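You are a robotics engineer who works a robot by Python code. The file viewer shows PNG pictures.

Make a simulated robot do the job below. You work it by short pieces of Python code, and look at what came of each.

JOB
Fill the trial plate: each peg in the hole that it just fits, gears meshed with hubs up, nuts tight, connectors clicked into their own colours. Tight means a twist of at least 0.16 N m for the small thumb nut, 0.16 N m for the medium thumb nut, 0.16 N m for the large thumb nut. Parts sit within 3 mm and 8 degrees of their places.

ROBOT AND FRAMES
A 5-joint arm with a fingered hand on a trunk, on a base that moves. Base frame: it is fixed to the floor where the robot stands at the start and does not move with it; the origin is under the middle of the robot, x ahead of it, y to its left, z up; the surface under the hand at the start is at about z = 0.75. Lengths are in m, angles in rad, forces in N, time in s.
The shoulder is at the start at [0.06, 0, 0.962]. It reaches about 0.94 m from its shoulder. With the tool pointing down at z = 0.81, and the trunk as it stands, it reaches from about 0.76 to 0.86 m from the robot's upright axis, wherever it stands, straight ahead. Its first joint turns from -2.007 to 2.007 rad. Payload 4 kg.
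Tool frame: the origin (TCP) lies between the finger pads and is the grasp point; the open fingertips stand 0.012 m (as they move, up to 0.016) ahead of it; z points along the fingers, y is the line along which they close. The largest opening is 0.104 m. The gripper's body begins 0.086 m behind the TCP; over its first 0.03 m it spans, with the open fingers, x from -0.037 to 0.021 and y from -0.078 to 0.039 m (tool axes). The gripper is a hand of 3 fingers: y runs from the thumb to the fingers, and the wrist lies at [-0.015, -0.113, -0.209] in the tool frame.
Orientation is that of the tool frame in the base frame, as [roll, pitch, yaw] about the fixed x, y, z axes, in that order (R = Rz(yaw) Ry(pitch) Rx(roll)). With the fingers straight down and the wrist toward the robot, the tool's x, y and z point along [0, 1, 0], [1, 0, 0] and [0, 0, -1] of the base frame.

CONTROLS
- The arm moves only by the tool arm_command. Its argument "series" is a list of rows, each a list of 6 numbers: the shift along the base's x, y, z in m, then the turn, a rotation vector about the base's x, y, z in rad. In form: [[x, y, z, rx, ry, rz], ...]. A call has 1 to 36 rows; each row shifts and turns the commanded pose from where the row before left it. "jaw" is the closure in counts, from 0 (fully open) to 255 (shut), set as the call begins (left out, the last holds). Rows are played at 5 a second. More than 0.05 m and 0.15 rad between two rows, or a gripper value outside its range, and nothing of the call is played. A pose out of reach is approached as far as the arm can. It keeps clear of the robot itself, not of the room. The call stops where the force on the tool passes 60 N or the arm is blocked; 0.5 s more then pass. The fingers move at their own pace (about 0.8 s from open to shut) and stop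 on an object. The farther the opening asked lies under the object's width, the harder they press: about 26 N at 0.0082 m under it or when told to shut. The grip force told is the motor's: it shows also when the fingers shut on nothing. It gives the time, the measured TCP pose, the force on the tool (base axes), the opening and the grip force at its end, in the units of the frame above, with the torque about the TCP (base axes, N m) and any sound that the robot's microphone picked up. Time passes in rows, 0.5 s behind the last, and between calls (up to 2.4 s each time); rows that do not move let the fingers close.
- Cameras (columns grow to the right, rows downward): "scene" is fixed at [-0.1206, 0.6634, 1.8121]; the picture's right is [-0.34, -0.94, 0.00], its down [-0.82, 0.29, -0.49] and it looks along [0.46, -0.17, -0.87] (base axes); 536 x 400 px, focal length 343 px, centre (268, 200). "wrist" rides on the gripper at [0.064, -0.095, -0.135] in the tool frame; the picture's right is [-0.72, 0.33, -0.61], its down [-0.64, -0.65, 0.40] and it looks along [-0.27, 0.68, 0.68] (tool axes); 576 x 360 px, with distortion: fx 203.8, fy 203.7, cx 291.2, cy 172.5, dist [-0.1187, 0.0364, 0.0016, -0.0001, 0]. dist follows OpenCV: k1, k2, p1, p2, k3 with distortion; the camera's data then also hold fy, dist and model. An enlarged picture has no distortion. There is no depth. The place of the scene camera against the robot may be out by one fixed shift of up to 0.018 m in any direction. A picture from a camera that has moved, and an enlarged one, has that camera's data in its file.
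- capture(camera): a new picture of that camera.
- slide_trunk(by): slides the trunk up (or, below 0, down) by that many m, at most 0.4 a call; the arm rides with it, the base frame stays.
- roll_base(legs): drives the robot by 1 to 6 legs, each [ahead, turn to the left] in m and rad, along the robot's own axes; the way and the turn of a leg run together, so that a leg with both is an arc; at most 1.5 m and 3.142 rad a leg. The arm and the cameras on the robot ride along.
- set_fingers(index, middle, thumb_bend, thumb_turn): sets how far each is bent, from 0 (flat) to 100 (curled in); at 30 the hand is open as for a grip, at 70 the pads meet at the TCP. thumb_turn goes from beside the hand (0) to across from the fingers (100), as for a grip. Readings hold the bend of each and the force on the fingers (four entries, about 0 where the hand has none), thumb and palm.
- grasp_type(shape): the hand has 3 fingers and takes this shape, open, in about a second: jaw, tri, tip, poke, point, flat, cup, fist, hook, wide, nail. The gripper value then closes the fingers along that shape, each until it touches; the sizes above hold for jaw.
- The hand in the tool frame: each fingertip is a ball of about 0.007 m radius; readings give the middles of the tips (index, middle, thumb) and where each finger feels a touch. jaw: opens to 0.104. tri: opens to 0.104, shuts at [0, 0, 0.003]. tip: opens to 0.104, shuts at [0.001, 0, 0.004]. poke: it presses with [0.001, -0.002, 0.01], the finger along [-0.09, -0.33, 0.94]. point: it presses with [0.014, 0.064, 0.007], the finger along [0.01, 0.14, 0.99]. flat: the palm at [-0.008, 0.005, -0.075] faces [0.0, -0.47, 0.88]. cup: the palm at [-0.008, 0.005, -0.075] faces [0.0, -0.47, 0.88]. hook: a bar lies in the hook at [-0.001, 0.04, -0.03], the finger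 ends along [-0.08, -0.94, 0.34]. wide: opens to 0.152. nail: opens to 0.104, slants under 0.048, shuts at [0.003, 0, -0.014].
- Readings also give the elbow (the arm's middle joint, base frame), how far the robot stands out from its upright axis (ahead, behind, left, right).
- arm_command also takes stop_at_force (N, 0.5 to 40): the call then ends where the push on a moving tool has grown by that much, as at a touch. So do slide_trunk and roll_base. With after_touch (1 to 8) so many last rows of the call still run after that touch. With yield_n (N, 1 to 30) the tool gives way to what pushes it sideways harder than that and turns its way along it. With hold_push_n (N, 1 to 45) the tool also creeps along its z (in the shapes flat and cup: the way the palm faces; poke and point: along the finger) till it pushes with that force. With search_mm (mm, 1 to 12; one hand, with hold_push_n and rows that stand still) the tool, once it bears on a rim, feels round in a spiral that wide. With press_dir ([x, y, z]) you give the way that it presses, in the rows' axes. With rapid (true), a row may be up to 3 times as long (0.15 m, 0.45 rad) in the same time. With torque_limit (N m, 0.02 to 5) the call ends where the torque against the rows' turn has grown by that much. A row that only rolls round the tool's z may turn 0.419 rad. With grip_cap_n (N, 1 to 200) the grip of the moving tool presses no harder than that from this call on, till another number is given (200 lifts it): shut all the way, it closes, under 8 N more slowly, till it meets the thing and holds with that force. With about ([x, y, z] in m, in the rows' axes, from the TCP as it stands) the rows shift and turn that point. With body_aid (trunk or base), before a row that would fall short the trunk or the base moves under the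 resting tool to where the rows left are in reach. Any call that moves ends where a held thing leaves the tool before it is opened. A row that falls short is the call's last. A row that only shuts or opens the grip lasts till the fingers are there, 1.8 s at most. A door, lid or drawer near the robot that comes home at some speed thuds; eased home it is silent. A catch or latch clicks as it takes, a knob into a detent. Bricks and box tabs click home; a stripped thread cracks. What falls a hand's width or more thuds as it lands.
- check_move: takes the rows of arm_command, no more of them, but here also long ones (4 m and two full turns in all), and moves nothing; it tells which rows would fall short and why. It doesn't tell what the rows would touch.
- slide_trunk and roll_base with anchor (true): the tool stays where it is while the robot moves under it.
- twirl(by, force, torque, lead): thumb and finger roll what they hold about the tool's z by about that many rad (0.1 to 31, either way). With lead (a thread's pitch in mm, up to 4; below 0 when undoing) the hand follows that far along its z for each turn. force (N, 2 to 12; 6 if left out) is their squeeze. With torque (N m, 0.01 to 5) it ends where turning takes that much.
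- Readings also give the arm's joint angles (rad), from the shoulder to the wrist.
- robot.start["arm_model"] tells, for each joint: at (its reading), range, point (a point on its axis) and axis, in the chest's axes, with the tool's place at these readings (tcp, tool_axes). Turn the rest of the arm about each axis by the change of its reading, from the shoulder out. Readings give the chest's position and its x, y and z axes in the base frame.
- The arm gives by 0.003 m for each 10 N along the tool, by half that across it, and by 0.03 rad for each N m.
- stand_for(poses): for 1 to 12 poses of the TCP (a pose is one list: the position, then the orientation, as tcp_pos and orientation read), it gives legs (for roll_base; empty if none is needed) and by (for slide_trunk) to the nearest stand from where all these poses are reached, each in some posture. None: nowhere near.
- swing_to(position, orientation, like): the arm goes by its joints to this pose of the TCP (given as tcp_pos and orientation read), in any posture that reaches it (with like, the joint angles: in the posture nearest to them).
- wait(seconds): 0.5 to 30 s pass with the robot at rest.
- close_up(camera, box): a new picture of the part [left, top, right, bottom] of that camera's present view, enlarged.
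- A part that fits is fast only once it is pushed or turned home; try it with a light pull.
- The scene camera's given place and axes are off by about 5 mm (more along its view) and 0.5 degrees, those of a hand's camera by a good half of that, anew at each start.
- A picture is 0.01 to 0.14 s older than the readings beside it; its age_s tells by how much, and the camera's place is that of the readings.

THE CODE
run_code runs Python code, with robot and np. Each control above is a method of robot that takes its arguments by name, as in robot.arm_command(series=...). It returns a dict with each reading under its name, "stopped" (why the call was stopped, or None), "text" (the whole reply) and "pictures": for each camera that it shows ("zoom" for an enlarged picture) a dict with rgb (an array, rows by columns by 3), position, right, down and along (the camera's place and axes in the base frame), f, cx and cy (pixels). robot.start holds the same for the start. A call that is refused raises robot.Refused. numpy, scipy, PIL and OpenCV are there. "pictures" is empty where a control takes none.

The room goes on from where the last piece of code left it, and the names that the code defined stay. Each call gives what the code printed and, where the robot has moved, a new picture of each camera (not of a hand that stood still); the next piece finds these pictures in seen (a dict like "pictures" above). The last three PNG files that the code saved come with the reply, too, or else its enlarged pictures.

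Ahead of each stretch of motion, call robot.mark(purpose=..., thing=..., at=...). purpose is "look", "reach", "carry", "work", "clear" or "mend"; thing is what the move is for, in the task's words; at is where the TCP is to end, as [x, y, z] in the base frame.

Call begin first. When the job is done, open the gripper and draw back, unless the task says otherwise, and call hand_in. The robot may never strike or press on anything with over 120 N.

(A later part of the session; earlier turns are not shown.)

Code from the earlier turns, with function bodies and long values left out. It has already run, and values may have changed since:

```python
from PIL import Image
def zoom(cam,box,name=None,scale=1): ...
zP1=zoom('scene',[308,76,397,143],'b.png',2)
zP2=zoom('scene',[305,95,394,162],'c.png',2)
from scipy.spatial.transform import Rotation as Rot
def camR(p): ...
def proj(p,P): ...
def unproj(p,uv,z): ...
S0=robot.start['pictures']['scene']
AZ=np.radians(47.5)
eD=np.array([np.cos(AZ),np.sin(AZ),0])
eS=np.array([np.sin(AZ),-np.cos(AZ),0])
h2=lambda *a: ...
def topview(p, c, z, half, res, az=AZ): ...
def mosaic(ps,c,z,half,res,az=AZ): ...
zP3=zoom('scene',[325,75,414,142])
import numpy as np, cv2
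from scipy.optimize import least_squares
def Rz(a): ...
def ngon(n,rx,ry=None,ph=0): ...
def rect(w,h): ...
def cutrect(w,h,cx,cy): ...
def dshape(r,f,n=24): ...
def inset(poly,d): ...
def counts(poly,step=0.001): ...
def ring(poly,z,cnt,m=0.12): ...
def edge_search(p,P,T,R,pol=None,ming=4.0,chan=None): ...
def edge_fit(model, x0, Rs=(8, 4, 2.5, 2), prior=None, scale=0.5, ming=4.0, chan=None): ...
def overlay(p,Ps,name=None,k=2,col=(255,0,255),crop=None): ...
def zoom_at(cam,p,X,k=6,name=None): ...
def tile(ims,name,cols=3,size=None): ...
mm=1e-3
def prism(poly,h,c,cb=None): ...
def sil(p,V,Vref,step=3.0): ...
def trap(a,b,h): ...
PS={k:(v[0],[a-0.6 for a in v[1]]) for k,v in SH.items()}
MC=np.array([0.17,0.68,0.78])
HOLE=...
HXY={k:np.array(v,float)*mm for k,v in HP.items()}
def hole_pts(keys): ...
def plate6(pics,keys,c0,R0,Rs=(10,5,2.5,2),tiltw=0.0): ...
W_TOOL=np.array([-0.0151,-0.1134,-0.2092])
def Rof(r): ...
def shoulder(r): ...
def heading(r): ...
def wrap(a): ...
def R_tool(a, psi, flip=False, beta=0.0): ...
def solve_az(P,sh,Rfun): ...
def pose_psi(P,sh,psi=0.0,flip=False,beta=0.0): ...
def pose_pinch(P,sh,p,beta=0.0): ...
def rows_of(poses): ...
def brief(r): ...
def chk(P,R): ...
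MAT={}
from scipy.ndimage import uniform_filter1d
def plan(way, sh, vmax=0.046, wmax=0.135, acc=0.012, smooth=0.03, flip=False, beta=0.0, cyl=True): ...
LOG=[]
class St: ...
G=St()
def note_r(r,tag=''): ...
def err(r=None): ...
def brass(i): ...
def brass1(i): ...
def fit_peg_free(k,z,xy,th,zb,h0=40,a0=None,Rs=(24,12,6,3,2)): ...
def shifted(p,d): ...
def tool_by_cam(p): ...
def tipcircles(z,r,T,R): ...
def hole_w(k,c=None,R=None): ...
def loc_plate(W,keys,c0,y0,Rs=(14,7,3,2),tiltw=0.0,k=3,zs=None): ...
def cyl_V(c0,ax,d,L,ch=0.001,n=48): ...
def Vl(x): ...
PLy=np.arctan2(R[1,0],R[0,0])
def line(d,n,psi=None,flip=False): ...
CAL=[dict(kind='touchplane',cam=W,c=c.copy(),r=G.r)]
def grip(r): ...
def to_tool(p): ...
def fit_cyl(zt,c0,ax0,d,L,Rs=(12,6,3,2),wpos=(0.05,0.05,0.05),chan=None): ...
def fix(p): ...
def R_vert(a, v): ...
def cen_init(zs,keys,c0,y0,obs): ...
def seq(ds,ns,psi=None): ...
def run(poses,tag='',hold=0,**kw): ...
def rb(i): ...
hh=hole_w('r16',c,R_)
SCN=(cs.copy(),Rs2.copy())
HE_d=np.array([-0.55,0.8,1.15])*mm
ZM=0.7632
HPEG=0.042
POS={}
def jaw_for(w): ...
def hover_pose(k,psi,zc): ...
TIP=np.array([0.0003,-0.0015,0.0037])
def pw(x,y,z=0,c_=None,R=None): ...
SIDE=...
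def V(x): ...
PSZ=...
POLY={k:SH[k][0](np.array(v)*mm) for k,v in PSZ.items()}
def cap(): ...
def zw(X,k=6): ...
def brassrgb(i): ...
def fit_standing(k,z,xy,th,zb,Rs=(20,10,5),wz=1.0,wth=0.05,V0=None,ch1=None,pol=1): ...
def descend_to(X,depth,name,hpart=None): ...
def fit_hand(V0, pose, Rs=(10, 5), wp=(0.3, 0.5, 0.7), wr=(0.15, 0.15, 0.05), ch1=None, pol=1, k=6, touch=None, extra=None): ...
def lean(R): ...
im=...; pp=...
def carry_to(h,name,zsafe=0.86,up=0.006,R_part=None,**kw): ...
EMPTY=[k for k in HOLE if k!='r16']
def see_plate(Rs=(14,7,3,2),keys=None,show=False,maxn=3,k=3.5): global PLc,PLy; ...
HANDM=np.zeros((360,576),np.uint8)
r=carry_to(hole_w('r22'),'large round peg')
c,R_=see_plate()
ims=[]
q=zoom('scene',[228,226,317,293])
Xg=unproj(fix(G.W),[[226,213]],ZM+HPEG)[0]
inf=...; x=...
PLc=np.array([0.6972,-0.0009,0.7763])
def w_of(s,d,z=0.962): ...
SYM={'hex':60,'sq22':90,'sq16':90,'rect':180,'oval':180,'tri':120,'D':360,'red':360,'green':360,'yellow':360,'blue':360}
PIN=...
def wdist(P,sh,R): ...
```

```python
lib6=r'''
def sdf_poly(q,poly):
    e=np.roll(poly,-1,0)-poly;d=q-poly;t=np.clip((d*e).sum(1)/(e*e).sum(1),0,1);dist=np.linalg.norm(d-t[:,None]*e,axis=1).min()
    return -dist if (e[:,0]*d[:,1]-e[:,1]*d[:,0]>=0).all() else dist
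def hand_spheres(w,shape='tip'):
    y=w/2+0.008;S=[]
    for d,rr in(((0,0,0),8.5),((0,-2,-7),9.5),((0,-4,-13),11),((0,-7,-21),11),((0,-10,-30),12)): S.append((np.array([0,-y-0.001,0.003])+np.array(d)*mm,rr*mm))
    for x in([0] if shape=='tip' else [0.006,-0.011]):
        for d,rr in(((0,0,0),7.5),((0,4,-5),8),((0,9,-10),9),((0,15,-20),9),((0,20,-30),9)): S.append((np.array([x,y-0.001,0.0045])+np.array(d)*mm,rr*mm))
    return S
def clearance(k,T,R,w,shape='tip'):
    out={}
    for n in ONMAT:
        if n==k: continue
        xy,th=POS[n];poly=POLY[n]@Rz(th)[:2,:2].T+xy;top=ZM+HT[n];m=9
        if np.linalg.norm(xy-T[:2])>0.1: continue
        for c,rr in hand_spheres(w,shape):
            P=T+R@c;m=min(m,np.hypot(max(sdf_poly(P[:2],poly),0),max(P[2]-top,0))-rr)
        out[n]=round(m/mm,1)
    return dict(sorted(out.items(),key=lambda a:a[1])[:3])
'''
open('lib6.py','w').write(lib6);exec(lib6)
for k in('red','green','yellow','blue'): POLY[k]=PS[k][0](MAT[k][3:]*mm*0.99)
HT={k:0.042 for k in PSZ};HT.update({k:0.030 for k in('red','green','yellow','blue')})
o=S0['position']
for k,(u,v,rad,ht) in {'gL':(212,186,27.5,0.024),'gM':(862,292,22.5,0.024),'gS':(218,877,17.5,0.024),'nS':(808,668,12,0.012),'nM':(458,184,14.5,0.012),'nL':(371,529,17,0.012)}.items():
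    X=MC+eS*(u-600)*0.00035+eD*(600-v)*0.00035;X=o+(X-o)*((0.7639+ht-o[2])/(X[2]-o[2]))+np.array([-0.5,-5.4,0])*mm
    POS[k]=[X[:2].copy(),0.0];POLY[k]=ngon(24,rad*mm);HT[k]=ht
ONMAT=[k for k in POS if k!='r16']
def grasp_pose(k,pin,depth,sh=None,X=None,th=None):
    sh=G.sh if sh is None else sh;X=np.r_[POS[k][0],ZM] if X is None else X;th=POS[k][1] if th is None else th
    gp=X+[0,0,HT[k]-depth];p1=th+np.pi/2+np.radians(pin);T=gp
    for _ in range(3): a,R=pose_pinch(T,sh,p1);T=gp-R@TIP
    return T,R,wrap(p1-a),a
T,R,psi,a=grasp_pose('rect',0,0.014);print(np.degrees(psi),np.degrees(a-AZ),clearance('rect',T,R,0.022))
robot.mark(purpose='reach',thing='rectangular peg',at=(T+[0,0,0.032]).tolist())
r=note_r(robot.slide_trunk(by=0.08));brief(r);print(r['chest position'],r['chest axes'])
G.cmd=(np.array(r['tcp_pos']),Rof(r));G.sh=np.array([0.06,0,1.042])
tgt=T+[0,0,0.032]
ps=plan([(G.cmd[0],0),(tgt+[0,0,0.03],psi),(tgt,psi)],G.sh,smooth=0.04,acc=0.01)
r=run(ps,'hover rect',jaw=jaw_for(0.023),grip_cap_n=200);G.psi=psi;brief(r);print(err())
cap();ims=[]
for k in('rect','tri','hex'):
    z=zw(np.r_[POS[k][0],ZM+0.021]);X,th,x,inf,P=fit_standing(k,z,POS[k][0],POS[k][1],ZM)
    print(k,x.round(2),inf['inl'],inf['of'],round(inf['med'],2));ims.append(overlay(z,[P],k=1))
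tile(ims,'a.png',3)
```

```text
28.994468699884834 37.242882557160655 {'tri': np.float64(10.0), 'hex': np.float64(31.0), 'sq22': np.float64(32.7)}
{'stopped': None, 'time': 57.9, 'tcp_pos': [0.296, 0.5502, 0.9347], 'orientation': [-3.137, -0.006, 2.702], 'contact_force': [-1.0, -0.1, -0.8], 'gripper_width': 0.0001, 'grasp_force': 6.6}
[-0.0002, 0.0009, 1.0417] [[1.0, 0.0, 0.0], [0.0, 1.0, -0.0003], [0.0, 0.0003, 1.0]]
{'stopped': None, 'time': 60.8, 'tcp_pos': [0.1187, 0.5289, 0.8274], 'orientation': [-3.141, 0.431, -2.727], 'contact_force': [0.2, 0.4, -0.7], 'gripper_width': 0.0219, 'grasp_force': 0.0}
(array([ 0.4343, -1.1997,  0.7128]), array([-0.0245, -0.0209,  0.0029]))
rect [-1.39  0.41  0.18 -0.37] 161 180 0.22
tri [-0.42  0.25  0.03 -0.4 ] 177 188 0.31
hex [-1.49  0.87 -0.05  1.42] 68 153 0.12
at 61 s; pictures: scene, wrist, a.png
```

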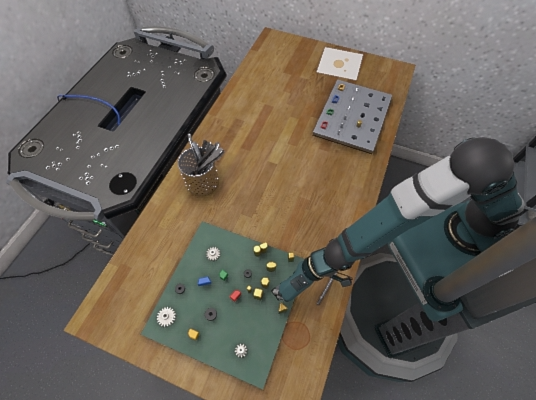

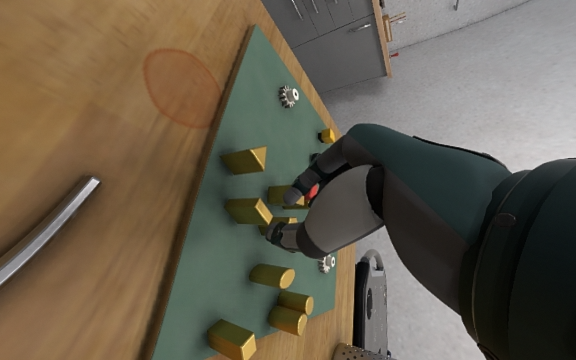

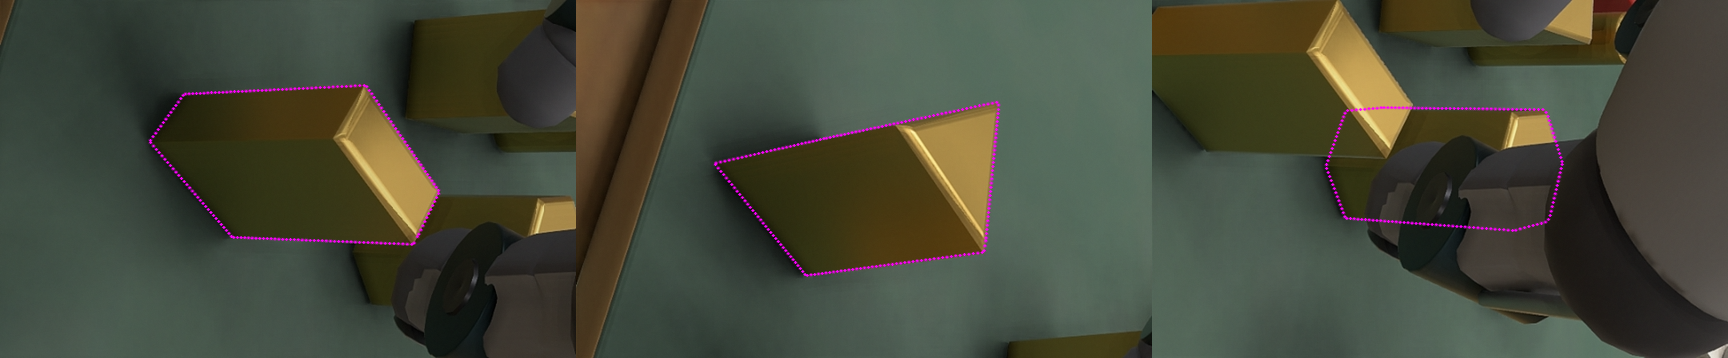

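```python
def locate(k,wz=3,show=True,**kw):
    z=zw(np.r_[POS[k][0],ZM+HT[k]/2]);X,th,x,inf,P=fit_standing(k,z,POS[k][0],POS[k][1],ZM,wz=wz,wth=10 if k in('r22','r12') else 0.05,**kw)
    print(k,'off',x.round(2),inf['inl'],inf['of'],round(inf['med'],2));G.im=overlay(z,[P],k=1);return X,th
def go_grasp(k,X,th,pin,depth,name):
    gp=X+[0,0,HT[k]-depth]
    if pin is not None:
        p1=th+np.pi/2+np.radians(pin);a,R=pose_pinch(gp-G.R@TIP,G.sh,p1);psi=wrap(p1-a)
    else: psi=G.psi;R=G.R
    d=gp-R@TIP-G.T;tgt=G.cmd[0]+d
    ps=plan([(G.cmd[0],G.psi),(tgt+[0,0,-d[2]*0.72],psi),(tgt,psi)],G.sh,smooth=0.008,acc=0.006)
    robot.mark(purpose='reach',thing=name,at=tgt.tolist());print('move',(d/mm).round(1),'psi',np.degrees(psi).round(1))
    r=run(ps,'down '+name);G.psi=psi;return r
def close_on(k,X,th,F=7,hold=5,V0=None,**kw):
    r=run([],'close',hold=hold,jaw=255,grip_cap_n=F);grip(r);cap()
    G.V0=prism(POLY[k],HPEG,0.001) if V0 is None else V0;G.part=(G.R.T@(X-G.T),G.R.T@Rz(th));G.k=k
    return inhand(**kw)
def inhand(upd=True,**kw):
    if G.k in('r22','r12'): kw.setdefault('wr',(0.15,0.15,10))
    pp,x,inf,im=fit_hand(G.V0,G.part,**kw);G.im=im;Rw=G.R@pp[1]
    print('inhand d',x.round(2),'o',(pp[0]/mm).round(2),'lean',lean(Rw),'yaw',np.degrees(np.arctan2(Rw[1,0],Rw[0,0])).round(1),inf['inl'],inf['of'],round(inf['med'],2))
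    if upd: G.part=pp
    return pp
X,th=locate('rect')
r=go_grasp('rect',X,th,0,0.014,'rectangular peg');brief(r)
close_on('rect',X,th);Image.fromarray(G.im).save('a.png');print(np.degrees(th))
```

```text
rect off [-1.37  0.46  0.14 -0.38] 161 180 0.22
move [ -1.9   1.2 -31.7] psi 28.5
{'stopped': None, 'time': 62.2, 'tcp_pos': [0.117, 0.5315, 0.7961], 'orientation': [-3.14, 0.419, -2.734], 'contact_force': [1.3, -0.1, -0.5], 'gripper_width': 0.0219, 'grasp_force': 0.2}
w 0.0061 F 7.1 tips [[1.3, 10.7, 4.9], [-9.0, -3.3, -55.8], [0.3, -11.5, 2.6]] touch [[1.4, 5.2, 4.3], None, [0.3, -6.0, 3.1]] ff [6.9, 0.0, 0.1, 0.0, 6.5, 0.0] f [0.2, 0.05, -0.05] tq [0.04, 0.04, 0.03]
inhand d [ 0.17  0.47  0.67 -2.33 -0.84  0.76] o [11.76 -2.19 29.52] lean [-1.7  1.8] yaw 24.1 142 204 0.1
23.355532516672962
at 64 s; pictures: scene, wrist, a.png
```

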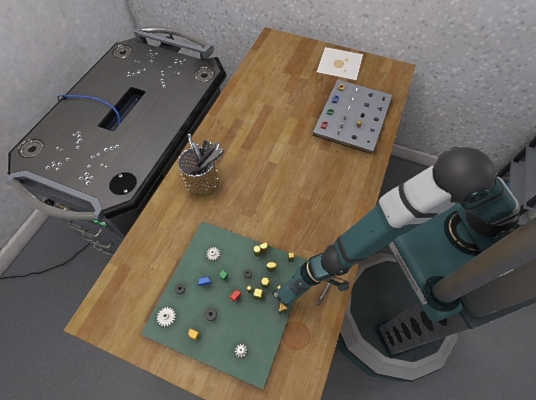

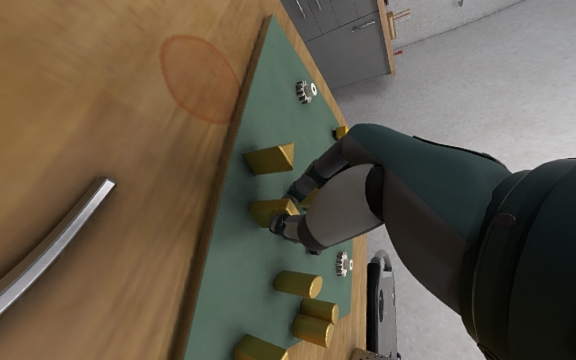

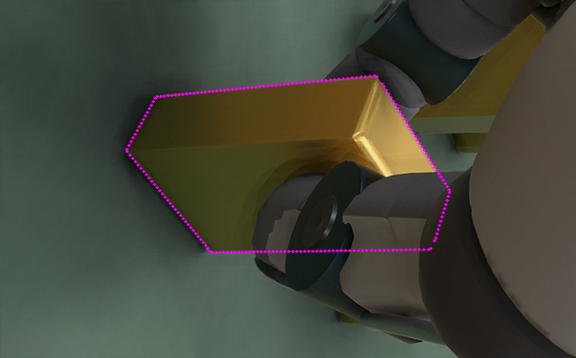

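```python
p0=G.cmd[0].copy()
robot.mark(purpose='carry',thing='rectangular peg',at=(p0+[0,0,0.06]).tolist())
r=run(plan([(p0,G.psi),(p0+[0,0,0.06],G.psi)],G.sh,acc=0.008),'lift',jaw=255,grip_cap_n=11);grip(r);cap();inhand();ims=[G.im]
cs,Rs2=SCN
def model(x,ref):
    P,T,_=ring(rect(x[2]*mm,x[3]*mm)+x[:2]*mm,0,[60,80,60,80],0.03);return [(q,cs+P@Rs2.T,T@Rs2.T,None) for q in(zP1,zP2,zP3)]
xo,inf=edge_fit(model,[0,0.5,320,240],Rs=(4,2,2));print('outline',xo,inf['inl'],inf['n'])
OUT=rect(xo[2]*mm,xo[3]*mm)+xo[:2]*mm
SOCK={}
sk={'red':[-112.5,90,10,24,12.5,4.5,4.5],'green':[-37.5,90,10,16.5,16.5,6,6],'blue':[37.5,90,10,31,21,12.5],'yellow':[112.5,90,10,20.5,14.5,5.5,5.5]}
for k,x0 in sk.items():
    fn=PS[k][0];zi={'red':0,'green':1,'blue':1,'yellow':2}[k];cnt=counts(fn(np.array(x0[3:])*mm))
    def model(x,ref):
        out=[];poly=fn(x[4:]*mm)+x[:2]*mm
        for pl in(poly,inset(poly,-x[3]*mm)):
            P,T,_=ring(pl,x[2]*mm,cnt)
            out+=[(zP1,cs+P@Rs2.T,T@Rs2.T,None),(SIDE['z'][zi],SIDE['c']+P@SIDE['R'].T,T@SIDE['R'].T,None)]
        return out
    xi=np.r_[x0[:3],4,x0[3:]]
    xs,inf=edge_fit(model,xi,Rs=(5,3,2,2),ming=2,prior=lambda y:(y-xi)*0.1);print(k,xs.round(2),inf['inl'],inf['of'],round(inf['med'],2));SOCK[k]=xs
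    m=model(xs,xs);ims.append(overlay(zP1,[m[0][1],m[2][1]],k=5,crop=30))
tile(ims,'a.png',3)
```

```text
w 0.0058 F 11.1 tips [[1.2, 9.3, 3.7], [-9.0, -1.6, -58.6], [0.7, -11.3, 2.0]] touch [[0.5, 5.5, 3.9], None, [0.8, -6.2, 3.1]] ff [10.1, 0.0, 0.0, 0.0, 10.0, 0.0] f [-0.2, -0.4, -1.4] tq [0.02, -0.02, -0.02]
inhand d [ 0.81 -1.18 -1.65  0.07  0.01 -2.04] o [12.57 -3.34 27.86] lean [-1.7  1.7] yaw 22.1 139 208 0.15
outline [ -0.1643   0.1275 320.1889 240.6789] 596 603
red [-113.88   90.47    9.6     3.74   24.08   12.52    4.9     4.92] 269 280 0.08
green [-37.98  90.39   9.72   3.68  15.95  16.56   6.13   6.08] 238 240 0.11
blue [38.01 90.32  9.77  3.76 32.82 24.05 12.5 ] 309 312 0.1
yellow [113.97  90.2    9.78   3.9   20.29  14.29   6.08   6.08] 249 264 0.1
at 66 s; pictures: scene, wrist, a.png
```

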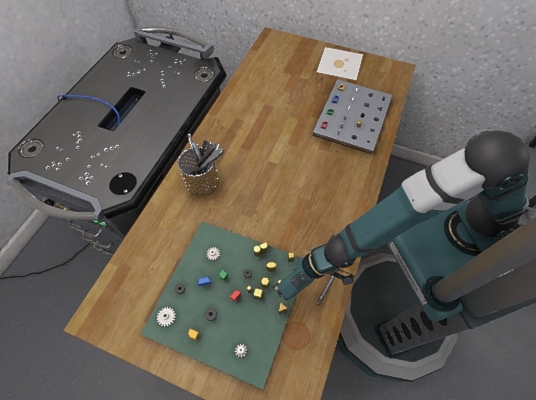

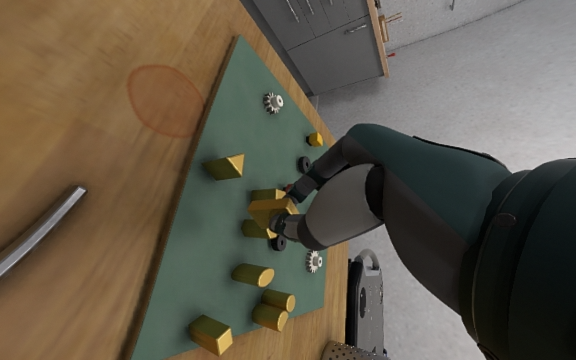

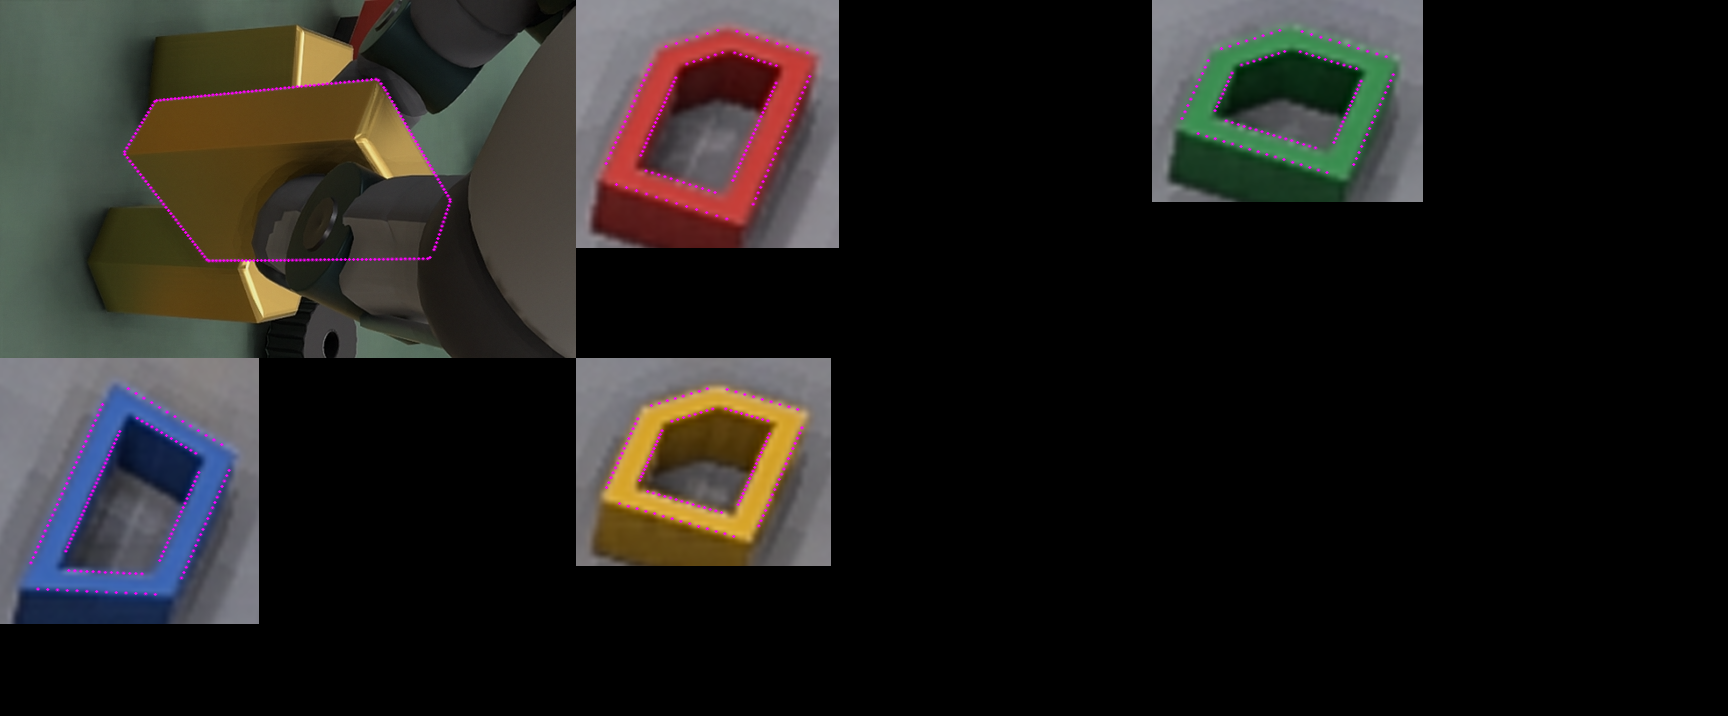

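```python
def swing_pts(az,r=None,z=None):
    p0=G.cmd[0];r=np.hypot(*(p0-G.sh)[:2]) if r is None else r
    return np.array([G.sh[0]+r*np.cos(az),G.sh[1]+r*np.sin(az),p0[2] if z is None else z])
before=(G.part[0].copy(),G.part[1].copy());zb_=zoom_at('wrist',G.W,G.T+G.R@[0.004,0,0.01],k=6)
tgt=swing_pts(np.radians(58))
ps=plan([(G.cmd[0],G.psi),(tgt,G.psi)],G.sh,vmax=0.02,acc=0.005);print(len(ps))
robot.mark(purpose='carry',thing='rectangular peg',at=tgt.tolist())
r=run(ps,'swing');brief(r);grip(r);cap();inhand();za_=zoom_at('wrist',G.W,G.T+G.R@[0.004,0,0.01],k=6)
tile([zb_['rgb'],za_['rgb'],G.im],'a.png',3)
```

```text
16
{'stopped': None, 'time': 69.3, 'tcp_pos': [0.3435, 0.4535, 0.8577], 'orientation': [3.139, 0.425, 3.096], 'contact_force': [0.1, -0.4, -1.0], 'gripper_width': 0.0062, 'grasp_force': 10.9}
w 0.0062 F 10.9 tips [[1.2, 9.3, 3.7], [-9.0, -1.6, -58.6], [0.7, -11.3, 2.0]] touch [[1.1, 4.9, 3.5], None, [2.0, -6.6, 3.0]] ff [10.6, 0.0, 0.0, 0.1, 10.7, 0.0] f [0.1, -0.4, -1.0] tq [0.01, 0.03, -0.01]
inhand d [-0.27  0.05  0.38  0.34  0.16 -0.06] o [12.36 -3.17 28.22] lean [-0.7  1.8] yaw -3.9 142 208 0.12
at 69 s; pictures: scene, wrist, a.png
```

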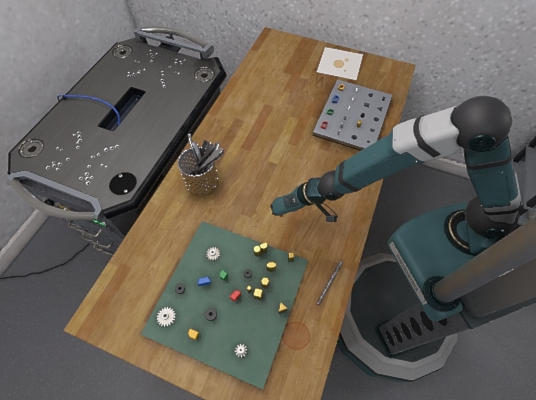

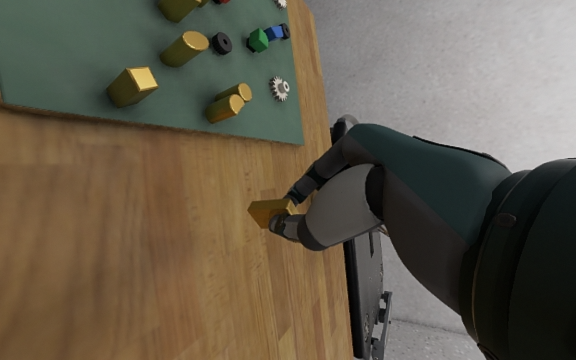

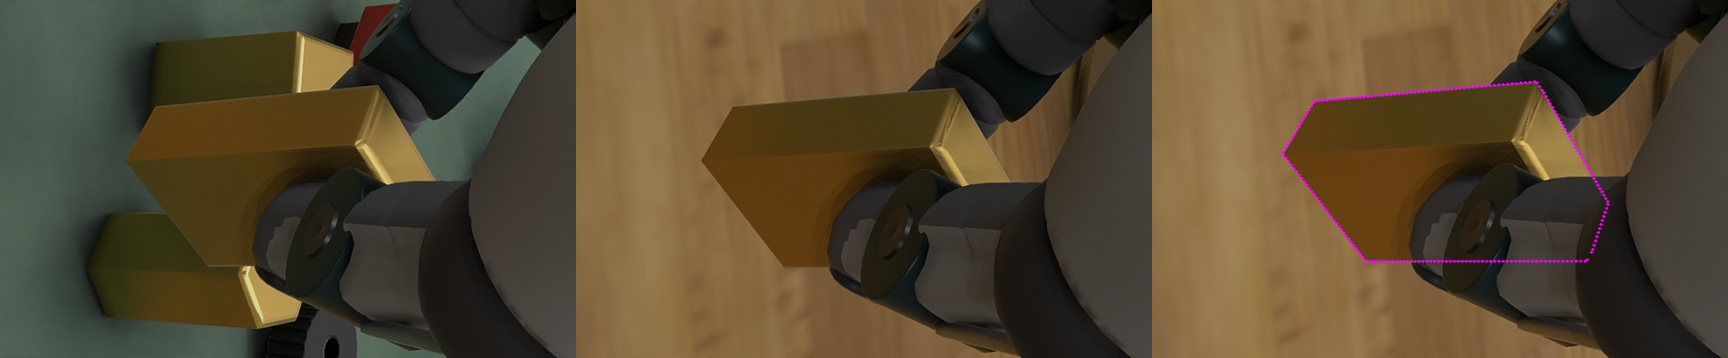

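```python
lib7=r'''
def yaw_of(R): return np.arctan2(R[1,0],R[0,0])
def place_plane(h,yaw,sym,a_near,flip=False):
    # arm plane (azimuth, a point on it) that sets the held part upright at h with that heading
    o,Rp=G.part;v=-Rp[:,2];Rf=(lambda a:Rz(np.pi)@R_vert(a,v)) if flip else (lambda a:R_vert(a,v))
    a=yaw-yaw_of(Rf(0.)@Rp);s=np.radians(sym);a=a+np.round(wrap(a_near-a)/s)*s
    R=Rf(a);T=h-R@o;return a,T+R@W_TOOL,T,R
def base_now():
    r=G.r;return np.array(r['chest position'][:2]),heading(r)
def roll_sim(p,hd,legs,n=1):
    p=np.array(p,float);out=[]
    for l,t in legs:
        for _ in range(n):
            dl,dt=l/n,t/n;c=dl if abs(dt)<1e-9 else 2*dl/dt*np.sin(dt/2);p=p+c*np.array([np.cos(hd+dt/2),np.sin(hd+dt/2)]);hd+=dt;out.append((p.copy(),hd))
    return out
def shoulder_of(p,hd): return p+0.06*np.array([np.cos(hd),np.sin(hd)])
def legs_to(S,l1=0.1,back=False,end=None):
    # an arc, a straight leg and, with end=(length,heading), a last arc; the shoulder ends at S
    p,hd=base_now();sg=-1 if back else 1;d=S[:2]-p
    def mk(x):
        L=[[sg*l1,x[0]],[x[1],0.0]]
        if end is not None: L.append([sg*end[0],wrap(end[1]-hd-x[0])])
        return L
    x0=[wrap(np.arctan2(sg*d[1],sg*d[0])-hd),sg*(np.linalg.norm(d)-l1)]
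    s=least_squares(lambda x:shoulder_of(*roll_sim(p,hd,mk(x))[-1])-S[:2],x0)
    return [[float(a),float(b)] for a,b in mk(s.x)]
def tsd(P):
    P=np.atleast_2d(P)[:,:2];return (P-PLc[:2])@Rz(PLy)[:2,:2]+[0.5146,0.4705]
def tw(s,d,z=0): return np.r_[PLc[:2]+Rz(PLy)[:2,:2]@(np.array([s,d])-[0.5146,0.4705]),z]
def taz(a): return np.degrees(wrap(a-PLy-np.pi/2))
def show_legs(legs):
    p,hd=base_now();T=Rz(-hd)[:2,:2]@(G.cmd[0][:2]-p);tr=roll_sim(p,hd,legs,10)
    A=tsd(np.array([q for q,_ in tr]));Hd=tsd(np.array([q+Rz(h)[:2,:2]@T for q,h in tr]))
    print('legs',np.round(legs,3).tolist(),'axis s',A[:,0].min().round(2),A[:,0].max().round(2),'d',A[:,1].min().round(2),A[:,1].max().round(2),'end',A[-1].round(3),'heading',taz(tr[-1][1]).round(1))
    print(' hand',Hd[[4,9]+list(range(14,len(Hd),5))].round(2).tolist())
    q,h=tr[-1];return np.r_[q+Rz(h)[:2,:2]@T,G.cmd[0][2]]
def resync():
    r=G.r;G.sh=shoulder(r);G.cmd=(np.array(r['tcp_pos']),Rof(r))
def drive(legs,name,purpose='carry'):
    at=show_legs(legs);p,hd=base_now();pe,he=roll_sim(p,hd,legs)[-1];t0=G.r['time']
    robot.mark(purpose=purpose,thing=name,at=at.tolist())
    r=note_r(robot.roll_base(legs=legs),'drive');resync();p,hd=base_now()
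    print('drove',r['stopped'],'t',round(r['time']-t0,1),'landed off',((p-pe)/mm).round(1),np.degrees(wrap(hd-he)).round(2),r['robot x, y, heading'],r['chest position']);return r
'''
open('lib7.py','w').write(lib7);exec(lib7)
print(tsd(np.zeros(2)))
a,wp,T,R=place_plane(hole_w('rect'),PLy,180,AZ-0.5);print(taz(a),tsd(wp))
def on_plane(a,wp,d):
    e=np.array([np.cos(a),np.sin(a),0]);t=(tsd(wp)[0,1]-d)/(tsd(wp+e)[0,1]-tsd(wp)[0,1]);return wp-t*e,t
for d in(0.0,0.03,-0.05): S,t=on_plane(a,wp,d);print(d,tsd(S),t,np.linalg.norm(POS['sq16'][0]-S[:2]))
S,t=on_plane(a,wp,0.0);legs=legs_to(S,0.06);show_legs(legs)
```

```text
[[-0.0027  0.0031]]
-25.760083816916666 [[0.5714 0.2591]]
0.0 [[0.4463 0.    ]] 0.2877012758600151 0.7775895413323627
0.03 [[0.4608 0.03  ]] 0.2543909549555953 0.7708006849057042
-0.05 [[ 0.4222 -0.05  ]] 0.34321847736738137 0.7918943206943053
legs [[0.06, -0.794], [0.335, 0.0]] axis s 0.0 0.39 d 0.0 0.02 end [0.386 0.003] heading -93.3
 hand [[0.2, 0.56], [0.42, 0.45], [0.59, 0.44], [0.76, 0.43]]
at 69 s; pictures: none, as the robot has not moved
```

```python
r=drive(legs,'rectangular peg');brief(r);grip(r);cap();inhand();print((G.T-G.cmd[0])/mm)
Image.fromarray(G.im).save('a.png')
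```

```text
legs [[0.06, -0.794], [0.335, 0.0]] axis s 0.0 0.39 d 0.0 0.02 end [0.386 0.003] heading -93.3
 hand [[0.2, 0.56], [0.42, 0.45], [0.59, 0.44], [0.76, 0.43]]
drove None t 4.4 landed off [-0.6  5.5] 0.66 [0.2912, -0.256, -0.783] [0.2881, -0.2555, 1.0424]
{'stopped': None, 'time': 73.7, 'tcp_pos': [0.8493, -0.1784, 0.8561], 'orientation': [3.14, 0.421, 2.314], 'contact_force': [-0.2, -0.3, -0.5], 'gripper_width': 0.0061, 'grasp_force': 11.1}
w 0.0061 F 11.1 tips [[1.2, 9.3, 3.7], [-9.0, -1.6, -58.6], [0.7, -11.3, 2.0]] touch [[0.8, 5.1, 3.6], None, [0.2, -6.4, 3.1]] ff [10.4, 0.0, 0.1, 0.1, 10.3, 0.0] f [-0.2, -0.3, -0.5] tq [0.03, 0.02, 0.0]
inhand d [-0.11  0.06  0.05  0.01 -0.04 -0.1 ] o [12.24 -3.1  28.28] lean [0.7 1.9] yaw -48.9 133 208 0.12
[-0.1275  2.4629  0.454 ]
at 74 s; pictures: scene, wrist, a.png
```

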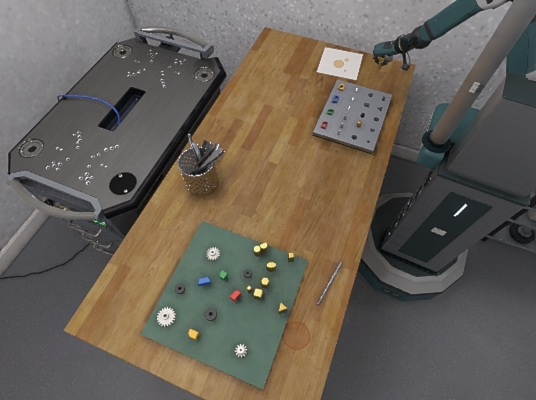

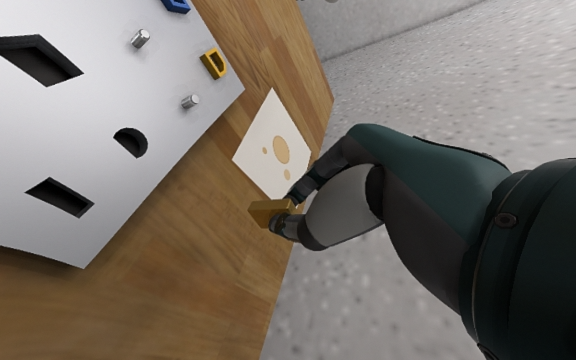

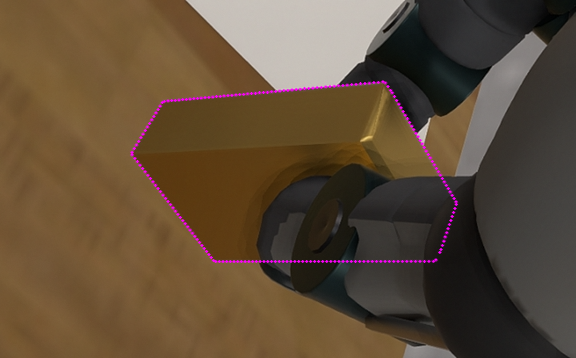

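```python
lib8=r'''
def plate_feats():
    F={}
    for k in EMPTY:
        P,T,_=ring(HOLE[k]+HXY[k],0,counts(HOLE[k]));F[k]=(P,T,1)
    for k in SOCK_EMPTY:
        x=SOCK[k];poly=PS[k][0](x[4:]*mm)+HXY[k];c=counts(poly)
        a=ring(poly,0.0097,c);b=ring(inset(poly,-x[3]*mm),0.0097,c);F[k]=(np.vstack([a[0],b[0]]),np.vstack([a[1],b[1]]),None)
    P,T,_=ring(rect(0.32,0.24),0,[80,106,80,106],0.02);F['out']=(P,T,None)
    return F
def free_of_hand(W,X):
    u=proj(W,X);c=(X-W['position'])@camR(W).T
    ok=(c[:,2]>0.03)&(np.hypot(c[:,0],c[:,1])<1.9*c[:,2])&(u[:,0]>3)&(u[:,0]<572)&(u[:,1]>3)&(u[:,1]<356)
    ui=np.clip(u,0,[575,359]).astype(int);return ok&(HANDM[ui[:,1],ui[:,0]]==0),u
def coarse(W,P,T,c0,y0,rng,yrng):
    g=cv2.GaussianBlur(G.W['rgb'].astype(np.float32),(0,0),1.0);g=np.log(g+25)
    gx=cv2.Sobel(g,cv2.CV_32F,1,0);gy=cv2.Sobel(g,cv2.CV_32F,0,1)
    ok,_=free_of_hand(W,c0+P@Rz(y0).T);P=P[ok][::2];T=T[ok][::2];piv=P.mean(0)
    X=c0+P@Rz(y0).T;t=proj(W,X+1e-4*T@Rz(y0).T)-proj(W,X);t/=np.linalg.norm(t,axis=1)[:,None]
    def score(dx,dy,dw):
        R=Rz(y0+dw);c=c0+Rz(y0)@piv-R@piv+[dx,dy,0];u=np.clip(np.round(proj(W,c+P@R.T)-0.5),0,[575,359]).astype(int)
        e=-gx[u[:,1],u[:,0]]*t[:,1:]+gy[u[:,1],u[:,0]]*t[:,:1];return np.minimum(np.sqrt((e*e).mean(1)),0.8).mean(),c
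    best=max(((*score(dx,dy,dw),dw) for dw in np.radians(np.arange(-yrng,yrng+0.01,1.0)) for dx in np.arange(-rng,rng+1e-6,0.0015) for dy in np.arange(-rng,rng+1e-6,0.0015)),key=lambda a:a[0])
    return best[1],y0+best[2],best[0]
def move_map(c,y):
    global PLc,PLy
    R=Rz(y-PLy)[:2,:2]
    for k in POS: POS[k]=[c[:2]+R@(POS[k][0]-PLc[:2]),POS[k][1]+y-PLy]
    PLc=np.r_[c[:2],PLc[2]];PLy=y
def see_plate(rng=0.0045,yrng=0,upd=True,k=3.5,maxn=4,near=None):
    W=fix(G.W);F=plate_feats()
    c0,y0,sc=coarse(W,np.vstack([f[0] for f in F.values()]),np.vstack([f[1] for f in F.values()]),PLc,PLy,rng,yrng);R0=Rz(y0)
    near=G.T if near is None else near;cand=[]
    for n,(P,T,pol) in F.items():
        ok,u=free_of_hand(W,c0+P@R0.T);F[n]=(P[ok],T[ok],pol)
        if n!='out' and ok.mean()>0.4: cand.append((np.linalg.norm((c0+P[ok]@R0.T).mean(0)-near),u[ok].mean(0)))
    cand.sort(key=lambda a:a[0]);left=[u for _,u in cand];zs=[]
    while left and len(zs)<maxn:
        nr=[abs(u[0]-left[0][0])<576/k*0.6 and abs(u[1]-left[0][1])<360/k*0.5 for u in left];U=np.array(left)[nr];uu=(U.min(0)+U.max(0))/2
        zs.append(fix(zoom_at('wrist',G.W,unproj(G.W,uu,PLc[2])[0],k=k)));left=[u for u,n in zip(left,nr) if not n]
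    A=[f for f in F.values() if f[2]==1 and len(f[0])];B=[f for f in F.values() if f[2] is None and len(f[0])]
    grp=[(np.vstack([f[0] for f in g]),np.vstack([f[1] for f in g]),g[0][2]) for g in(A,B) if g]
    def pose(x): return c0+x[:3]*mm,Rot.from_rotvec(np.radians(x[3:])).as_matrix()@R0
    def model(x,ref):
        c,R=pose(x);return [(p,c+P@R.T,T@R.T,pol) for p in zs for P,T,pol in grp]+[(W,c+F['out'][0]@R.T,F['out'][1]@R.T,None)]
    x,inf=edge_fit(model,np.zeros(6),Rs=(9,5,2.5,2),prior=lambda y:np.r_[y[:2]*0.02,y[2]*0.5,y[3:5]*4,y[5]*0.05])
    c,R=pose(x);print('plate shift',((c-PLc)/mm).round(1),'yaw',np.degrees(yaw_of(R)-PLy).round(2),'tilt',x[3:5].round(2),'score',round(float(sc),2),inf['inl'],inf['n'],round(inf['med'],2),'sd',inf['sd'][:3].round(2))
    G.ims=[overlay(q,[c+g[0]@R.T for g in grp],k=1) for q in zs];G.pl=(c,R)
    CAL.append(dict(kind='plate',cam={a:b for a,b in G.W.items() if a!='rgb'},c=c.copy(),R=R.copy(),r=G.r,HE=HE_d.copy(),cmd=G.cmd))
    if upd: move_map(c,yaw_of(R))
    return c,R
'''
open('lib8.py','w').write(lib8);exec(lib8)
for k,x in zip(('red','green','blue','yellow'),(-114,-38,38,114)): HXY[k]=np.array([x,90.1])*mm
SOCK_EMPTY=['red','green','blue','yellow']
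c,R_=see_plate(rng=0.024,yrng=3);tile(G.ims,'a.png',2)
a,wp,T,R=place_plane(hole_w('rect'),PLy,180,AZ-0.5)
o,Rp=G.part;a2,R2=solve_az(T,G.sh,lambda a:R_vert(a,-Rp[:,2]));print('yaw error from here',np.degrees(a2-a))
```

```text
plate shift [ 1.5 -0.3 -0.4] yaw 0.25 tilt [0.08 0.05] score 0.79 533 589 0.22 sd [0.04 0.04 0.17]
yaw error from here -1.2567177134544374
at 74 s; pictures: a.png
```

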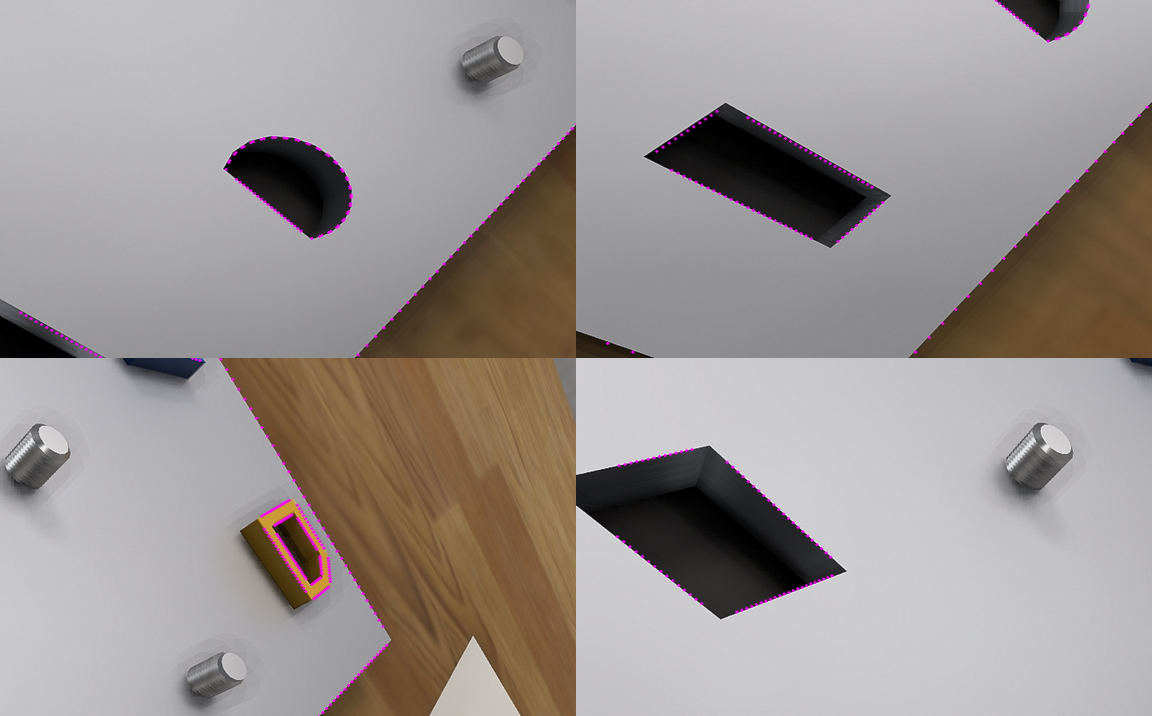

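```python
lib9=r'''
DN=np.array([0,0,-1.])
G.flip=False
def v_of(R): return R.T@DN
def v_psi(psi,beta=0.0): return v_of(R_tool(0,psi,False,beta))
def pose_v(P,v,flip=None):
    flip=G.flip if flip is None else flip
    return solve_az(np.asarray(P,float),G.sh,(lambda a:Rz(np.pi)@R_vert(a,v)) if flip else (lambda a:R_vert(a,v)))[1]
def plan2(way,vmax=0.046,wmax=0.13,acc=0.012,smooth=0.03,cyl=True):
    sh=G.sh;Wp=[]
    for P,v in way:
        d=np.asarray(P)-sh;a=np.arctan2(d[1],d[0])
        if Wp: a=Wp[-1][0]+wrap(a-Wp[-1][0])
        Wp.append(np.r_[a,np.hypot(d[0],d[1]),P[2],v])
    Wp=np.array(Wp);Q=[Wp[0]];h=0.0005
    for a,b in zip(Wp[:-1],Wp[1:]):
        L=max(np.linalg.norm([(b[0]-a[0])*a[1],b[1]-a[1],b[2]-a[2]]),0.25*np.linalg.norm(b[3:]-a[3:]));n=max(1,int(np.ceil(L/h)))
        Q+=[a+(b-a)*t for t in np.arange(1,n+1)/n]
    Q=np.array(Q);k=int(smooth/h)
    if k>1 and len(way)>2: Q=uniform_filter1d(np.vstack([np.tile(Q[0],(k,1)),Q,np.tile(Q[-1],(k,1))]),k,axis=0,mode='nearest')
    X=np.c_[sh[0]+Q[:,1]*np.cos(Q[:,0]),sh[1]+Q[:,1]*np.sin(Q[:,0]),Q[:,2]];V=Q[:,3:]/np.linalg.norm(Q[:,3:],axis=1)[:,None]
    Rr=Rot.from_matrix(np.array([R_vert(a,v) for a,v in zip(Q[:,0],V)]));dw=(Rr[1:]*Rr[:-1].inv()).magnitude()
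    ds=np.maximum(np.linalg.norm(np.diff(X,axis=0),axis=1),dw*vmax/wmax)+1e-10;S=np.r_[0,np.cumsum(ds)];L=S[-1]
    for n in range(1,400):
        i=np.arange(n);vv=np.minimum(vmax,acc*(np.minimum(i,n-1-i)+0.7))
        if vv.sum()>=L: break
    out=[]
    for si in np.cumsum(vv)*L/vv.sum():
        P=np.array([np.interp(si,S,X[:,j]) for j in range(3)]);v=np.array([np.interp(si,S,V[:,j]) for j in range(3)]);out.append((P,pose_v(P,v)))
    return out
def here(): return (G.cmd[0].copy(),v_of(G.cmd[1]))
def best_pose(h,yaw=None,sym=360,wt=1.0):
    # feasible tool pose that puts the part's origin at h; a heading error is shared between heading and tilt
    o,Rp=G.part;v=-Rp[:,2];T=h-G.cmd[1]@o
    for _ in range(4): R=pose_v(T,v);T=h-R@o
    if yaw is None: return T,R,0.0
    s=np.radians(sym);e0=(yaw_of(R@Rp)-yaw+s/2)%s-s/2
    def res(x):
        Rn=pose_v(T,v+x[0]*Rp[:,0]+x[1]*Rp[:,1]);Rw=Rn@Rp;return np.r_[(yaw_of(Rw)-yaw+s/2)%s-s/2,wt*Rw[0,2],wt*Rw[1,2]]
    x=least_squares(res,[0,0]).x;v=v+x[0]*Rp[:,0]+x[1]*Rp[:,1]
    for _ in range(3): R=pose_v(T,v);T=h-R@o
    print('heading error %.1f -> %.1f, tilt %.1f'%(np.degrees(e0),np.degrees(res(x)[0]),np.degrees(np.linalg.norm(x))));return T,R,e0
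def runs(ps,tag='',**kw):
    n=int(np.ceil(len(ps)/36));m=int(np.ceil(len(ps)/n))
    for i in range(n):
        r=run(ps[i*m:(i+1)*m],tag,**kw)
        if r['stopped']: print('STOPPED',r['stopped']);raise RuntimeError(r['stopped'])
    return r
def carry_over(h,name,yaw=None,sym=360,up=0.005,clear=0.822,vmax=0.02,**kw):
    T,R,e=best_pose(h+[0,0,up],yaw,sym);v=v_of(R);T=T-(G.T-G.cmd[0])*[1,1,0];p0,v0=here();zs=clear+(T[2]-h[2]-up)
    way=[(p0,v0)]
    if p0[2]<zs-0.006: way.append((np.r_[p0[:2],zs],v0))
    way+=[(np.r_[T[:2],min(max(zs,p0[2]),zs+0.01)],v),(T,v)]
    robot.mark(purpose='carry',thing=name,at=T.tolist())
    return runs(plan2(way,vmax=vmax,acc=0.006,wmax=0.08,smooth=0.025),'carry '+name,**kw)
def offset(k,c=None,R=None):
    c,R=G.pl;h=c+R@np.r_[HXY[k],0];Rw=G.R@G.part[1];e=G.T+G.R@G.part[0]-h
    s=np.radians(SYM.get(k,1e-6));ye=np.degrees((yaw_of(R.T@Rw)+s/2)%s-s/2)
    print('bottom-hole',(e/mm).round(2),'in plate axes',(R.T@e/mm).round(2),'heading',round(ye,1),'lean',lean(R.T@Rw));return e
'''
open('lib9.py','w').write(lib9);exec(lib9)
r=carry_over(hole_w('rect'),'rectangular peg',PLy,180);brief(r);grip(r)
cap();see_plate();inhand();e=offset('rect')
c,R_=G.pl;z=zw(hole_w('rect')+[0,0,0.012],k=5);PP,TT=hole_pts(['rect'])
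tile([G.im,overlay(z,[c+PP@R_.T],k=1)],'a.png',2)
```

```text
heading error -1.3 -> 0.2, tilt 0.6
{'stopped': None, 'time': 76.4, 'tcp_pos': [0.7303, -0.1528, 0.8139], 'orientation': [3.107, 0.421, 2.409], 'contact_force': [0.5, -0.9, -1.3], 'gripper_width': 0.0061, 'grasp_force': 11.6}
w 0.0061 F 11.6 tips [[1.2, 9.3, 3.7], [-9.0, -1.6, -58.6], [0.1, -10.5, 2.7]] touch [[1.6, 5.2, 4.7], None, [-0.3, -6.4, 3.2]] ff [10.5, 0.0, 0.0, 0.0, 10.6, 0.0] f [0.5, -0.9, -1.3] tq [0.02, 0.04, 0.02]
plate shift [ 0.3  0.3 -1.6] yaw 0.02 tilt [-0.01 -0.16] score 0.72 1775 1819 0.23 sd [0.05 0.04 0.06]
inhand d [-0.53  0.12  0.24 -1.25 -0.13  1.97] o [11.66 -3.44 28.52] lean [0.3 1.7] yaw -40.8 145 207 0.12
bottom-hole [-0.05 -2.31  6.84] in plate axes [ 1.52 -1.73  6.84] heading 1.2 lean [-0.8  1.6]
at 76 s; pictures: scene, wrist, a.png
```

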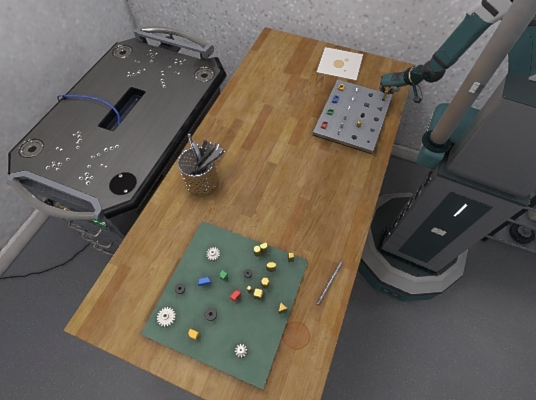

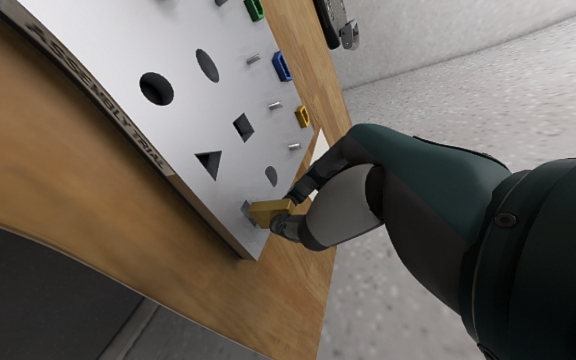

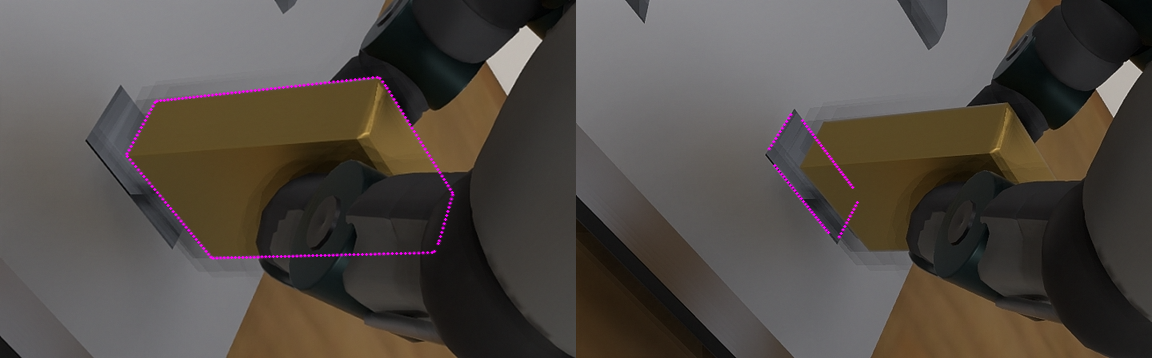

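```python
def scene_in_odom(X,k=6):
    # enlarged scene picture round X, with the camera expressed in the frame of the last plate fit
    c,R=G.pl;cs,Rs=SCN;M=R@Rs.T
    z=dict(zoom_at('scene',S0,cs+M.T@(X-c),k=k));z['position']=c+M@(np.asarray(z['position'])-cs)
    for n in('right','down','along'): z[n]=M@np.asarray(z[n])
    return z
def scene_check(V0=None,k=5):
    V0=G.V0 if V0 is None else V0
    Vw=G.T+(G.part[0]+V0@G.part[1].T)@G.R.T;z=scene_in_odom(Vw.mean(0))
    x,inf=edge_fit(lambda x,ref:[(z,*sil(z,Vw+np.r_[x*mm,0],Vw+np.r_[ref*mm,0],2),None)],np.zeros(2),Rs=(3,2,2),prior=lambda y:y*0.1,ming=2)
    print('scene says shift',x.round(2),inf['inl'],inf['of'],inf['sd'].round(2))
    return overlay(z,[sil(z,Vw,Vw,3)[0]],k=k,crop=60)
Image.fromarray(scene_check()).save('a.png')
```

```text
scene says shift [0.16 1.33] 66 86 [0.3  0.27]
at 76 s; pictures: a.png
```

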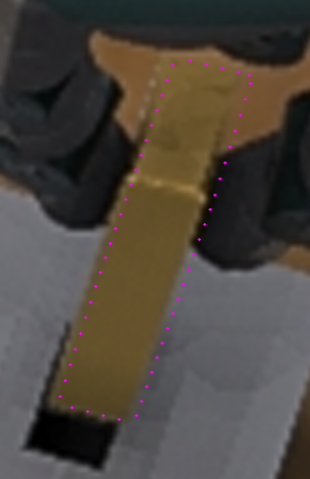

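```python
def joint_fit(Vf,extra0=(),wextra=(),scene=True,wr=(0.1,0.1,0.05),upd=True,Rs=(4,2.5,2),wp=(0.1,0.1,0.1),kz=6):
    o,R=G.part;ow=G.T+G.R@o;Rw=G.R@R;mid=Vf(np.array(extra0)).mean(0);cm=ow+Rw@mid
    zs=[zw(cm,k=kz)]+([scene_in_odom(cm)] if scene else [])
    def ps(x):
        Rn=Rw@Rot.from_rotvec(np.radians(x[3:6])).as_matrix();return cm+x[:3]*mm-Rn@mid,Rn
    def V(x): a,b=ps(x);return a+Vf(x[6:])@b.T
    x0=np.r_[np.zeros(6),extra0];w=np.r_[wp,wr,wextra]
    mod=lambda x,ref:[(z,*sil(z,V(x),V(ref),st),None) for z,st in zip(zs,(4,1.2))]
    x,inf=edge_fit(mod,x0,Rs=Rs,prior=lambda y:(y-x0)*w,ming=1.5)
    print('joint',x.round(2),inf['inl'],inf['of'],round(inf['med'],2),'sd',inf['sd'].round(2))
    a,b=ps(x)
    if upd: G.part=(G.R.T@(a-G.T),G.R.T@b)
    m=mod(x,x);return x,[overlay(zs[0],[m[0][1]],k=1)]+([overlay(zs[1],[m[1][1][::2]],k=3,crop=40)] if scene else [])
x,ims=joint_fit(lambda e:prism(rect(e[0]*mm,e[1]*mm),e[2]*mm,e[3]*mm,e[4]*mm),[25.55,10.6,42,1,1],[0.5,0.5,0.5,0.5,0.5],upd=False)
x,ims=joint_fit(lambda e:prism(rect((25.55+e[0])*mm,(10.6+e[0])*mm),42*mm,e[1]*mm),[0,1],[0.5,0.5]);e=offset('rect');print(G.part[0]/mm)
tile(ims+[cv2.resize(zw(G.T+G.R@G.part[0],k=6)['rgb'][90:270,180:400],None,fx=2,fy=2,interpolation=cv2.INTER_CUBIC)],'a.png',3)
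```

```text
joint [ 1.73 -0.04 -1.69 -0.26  0.28  0.21 25.77 10.83 42.62  1.04  1.37] 248 352 0.16 sd [0.13 0.05 1.38 0.26 0.28 0.26 0.13 0.07 1.38 0.58 1.38]
joint [ 1.72 -0.03 -1.18 -0.22  0.25  0.19  0.23  0.87] 247 354 0.17 sd [0.13 0.03 0.09 0.25 0.26 0.23 0.05 0.09]
bottom-hole [ 1.56 -2.34  5.66] in plate axes [ 2.73 -0.69  5.65] heading 1.3 lean [-0.5  1.8]
[11.0396 -2.4434 30.1268]
at 76 s; pictures: a.png
```

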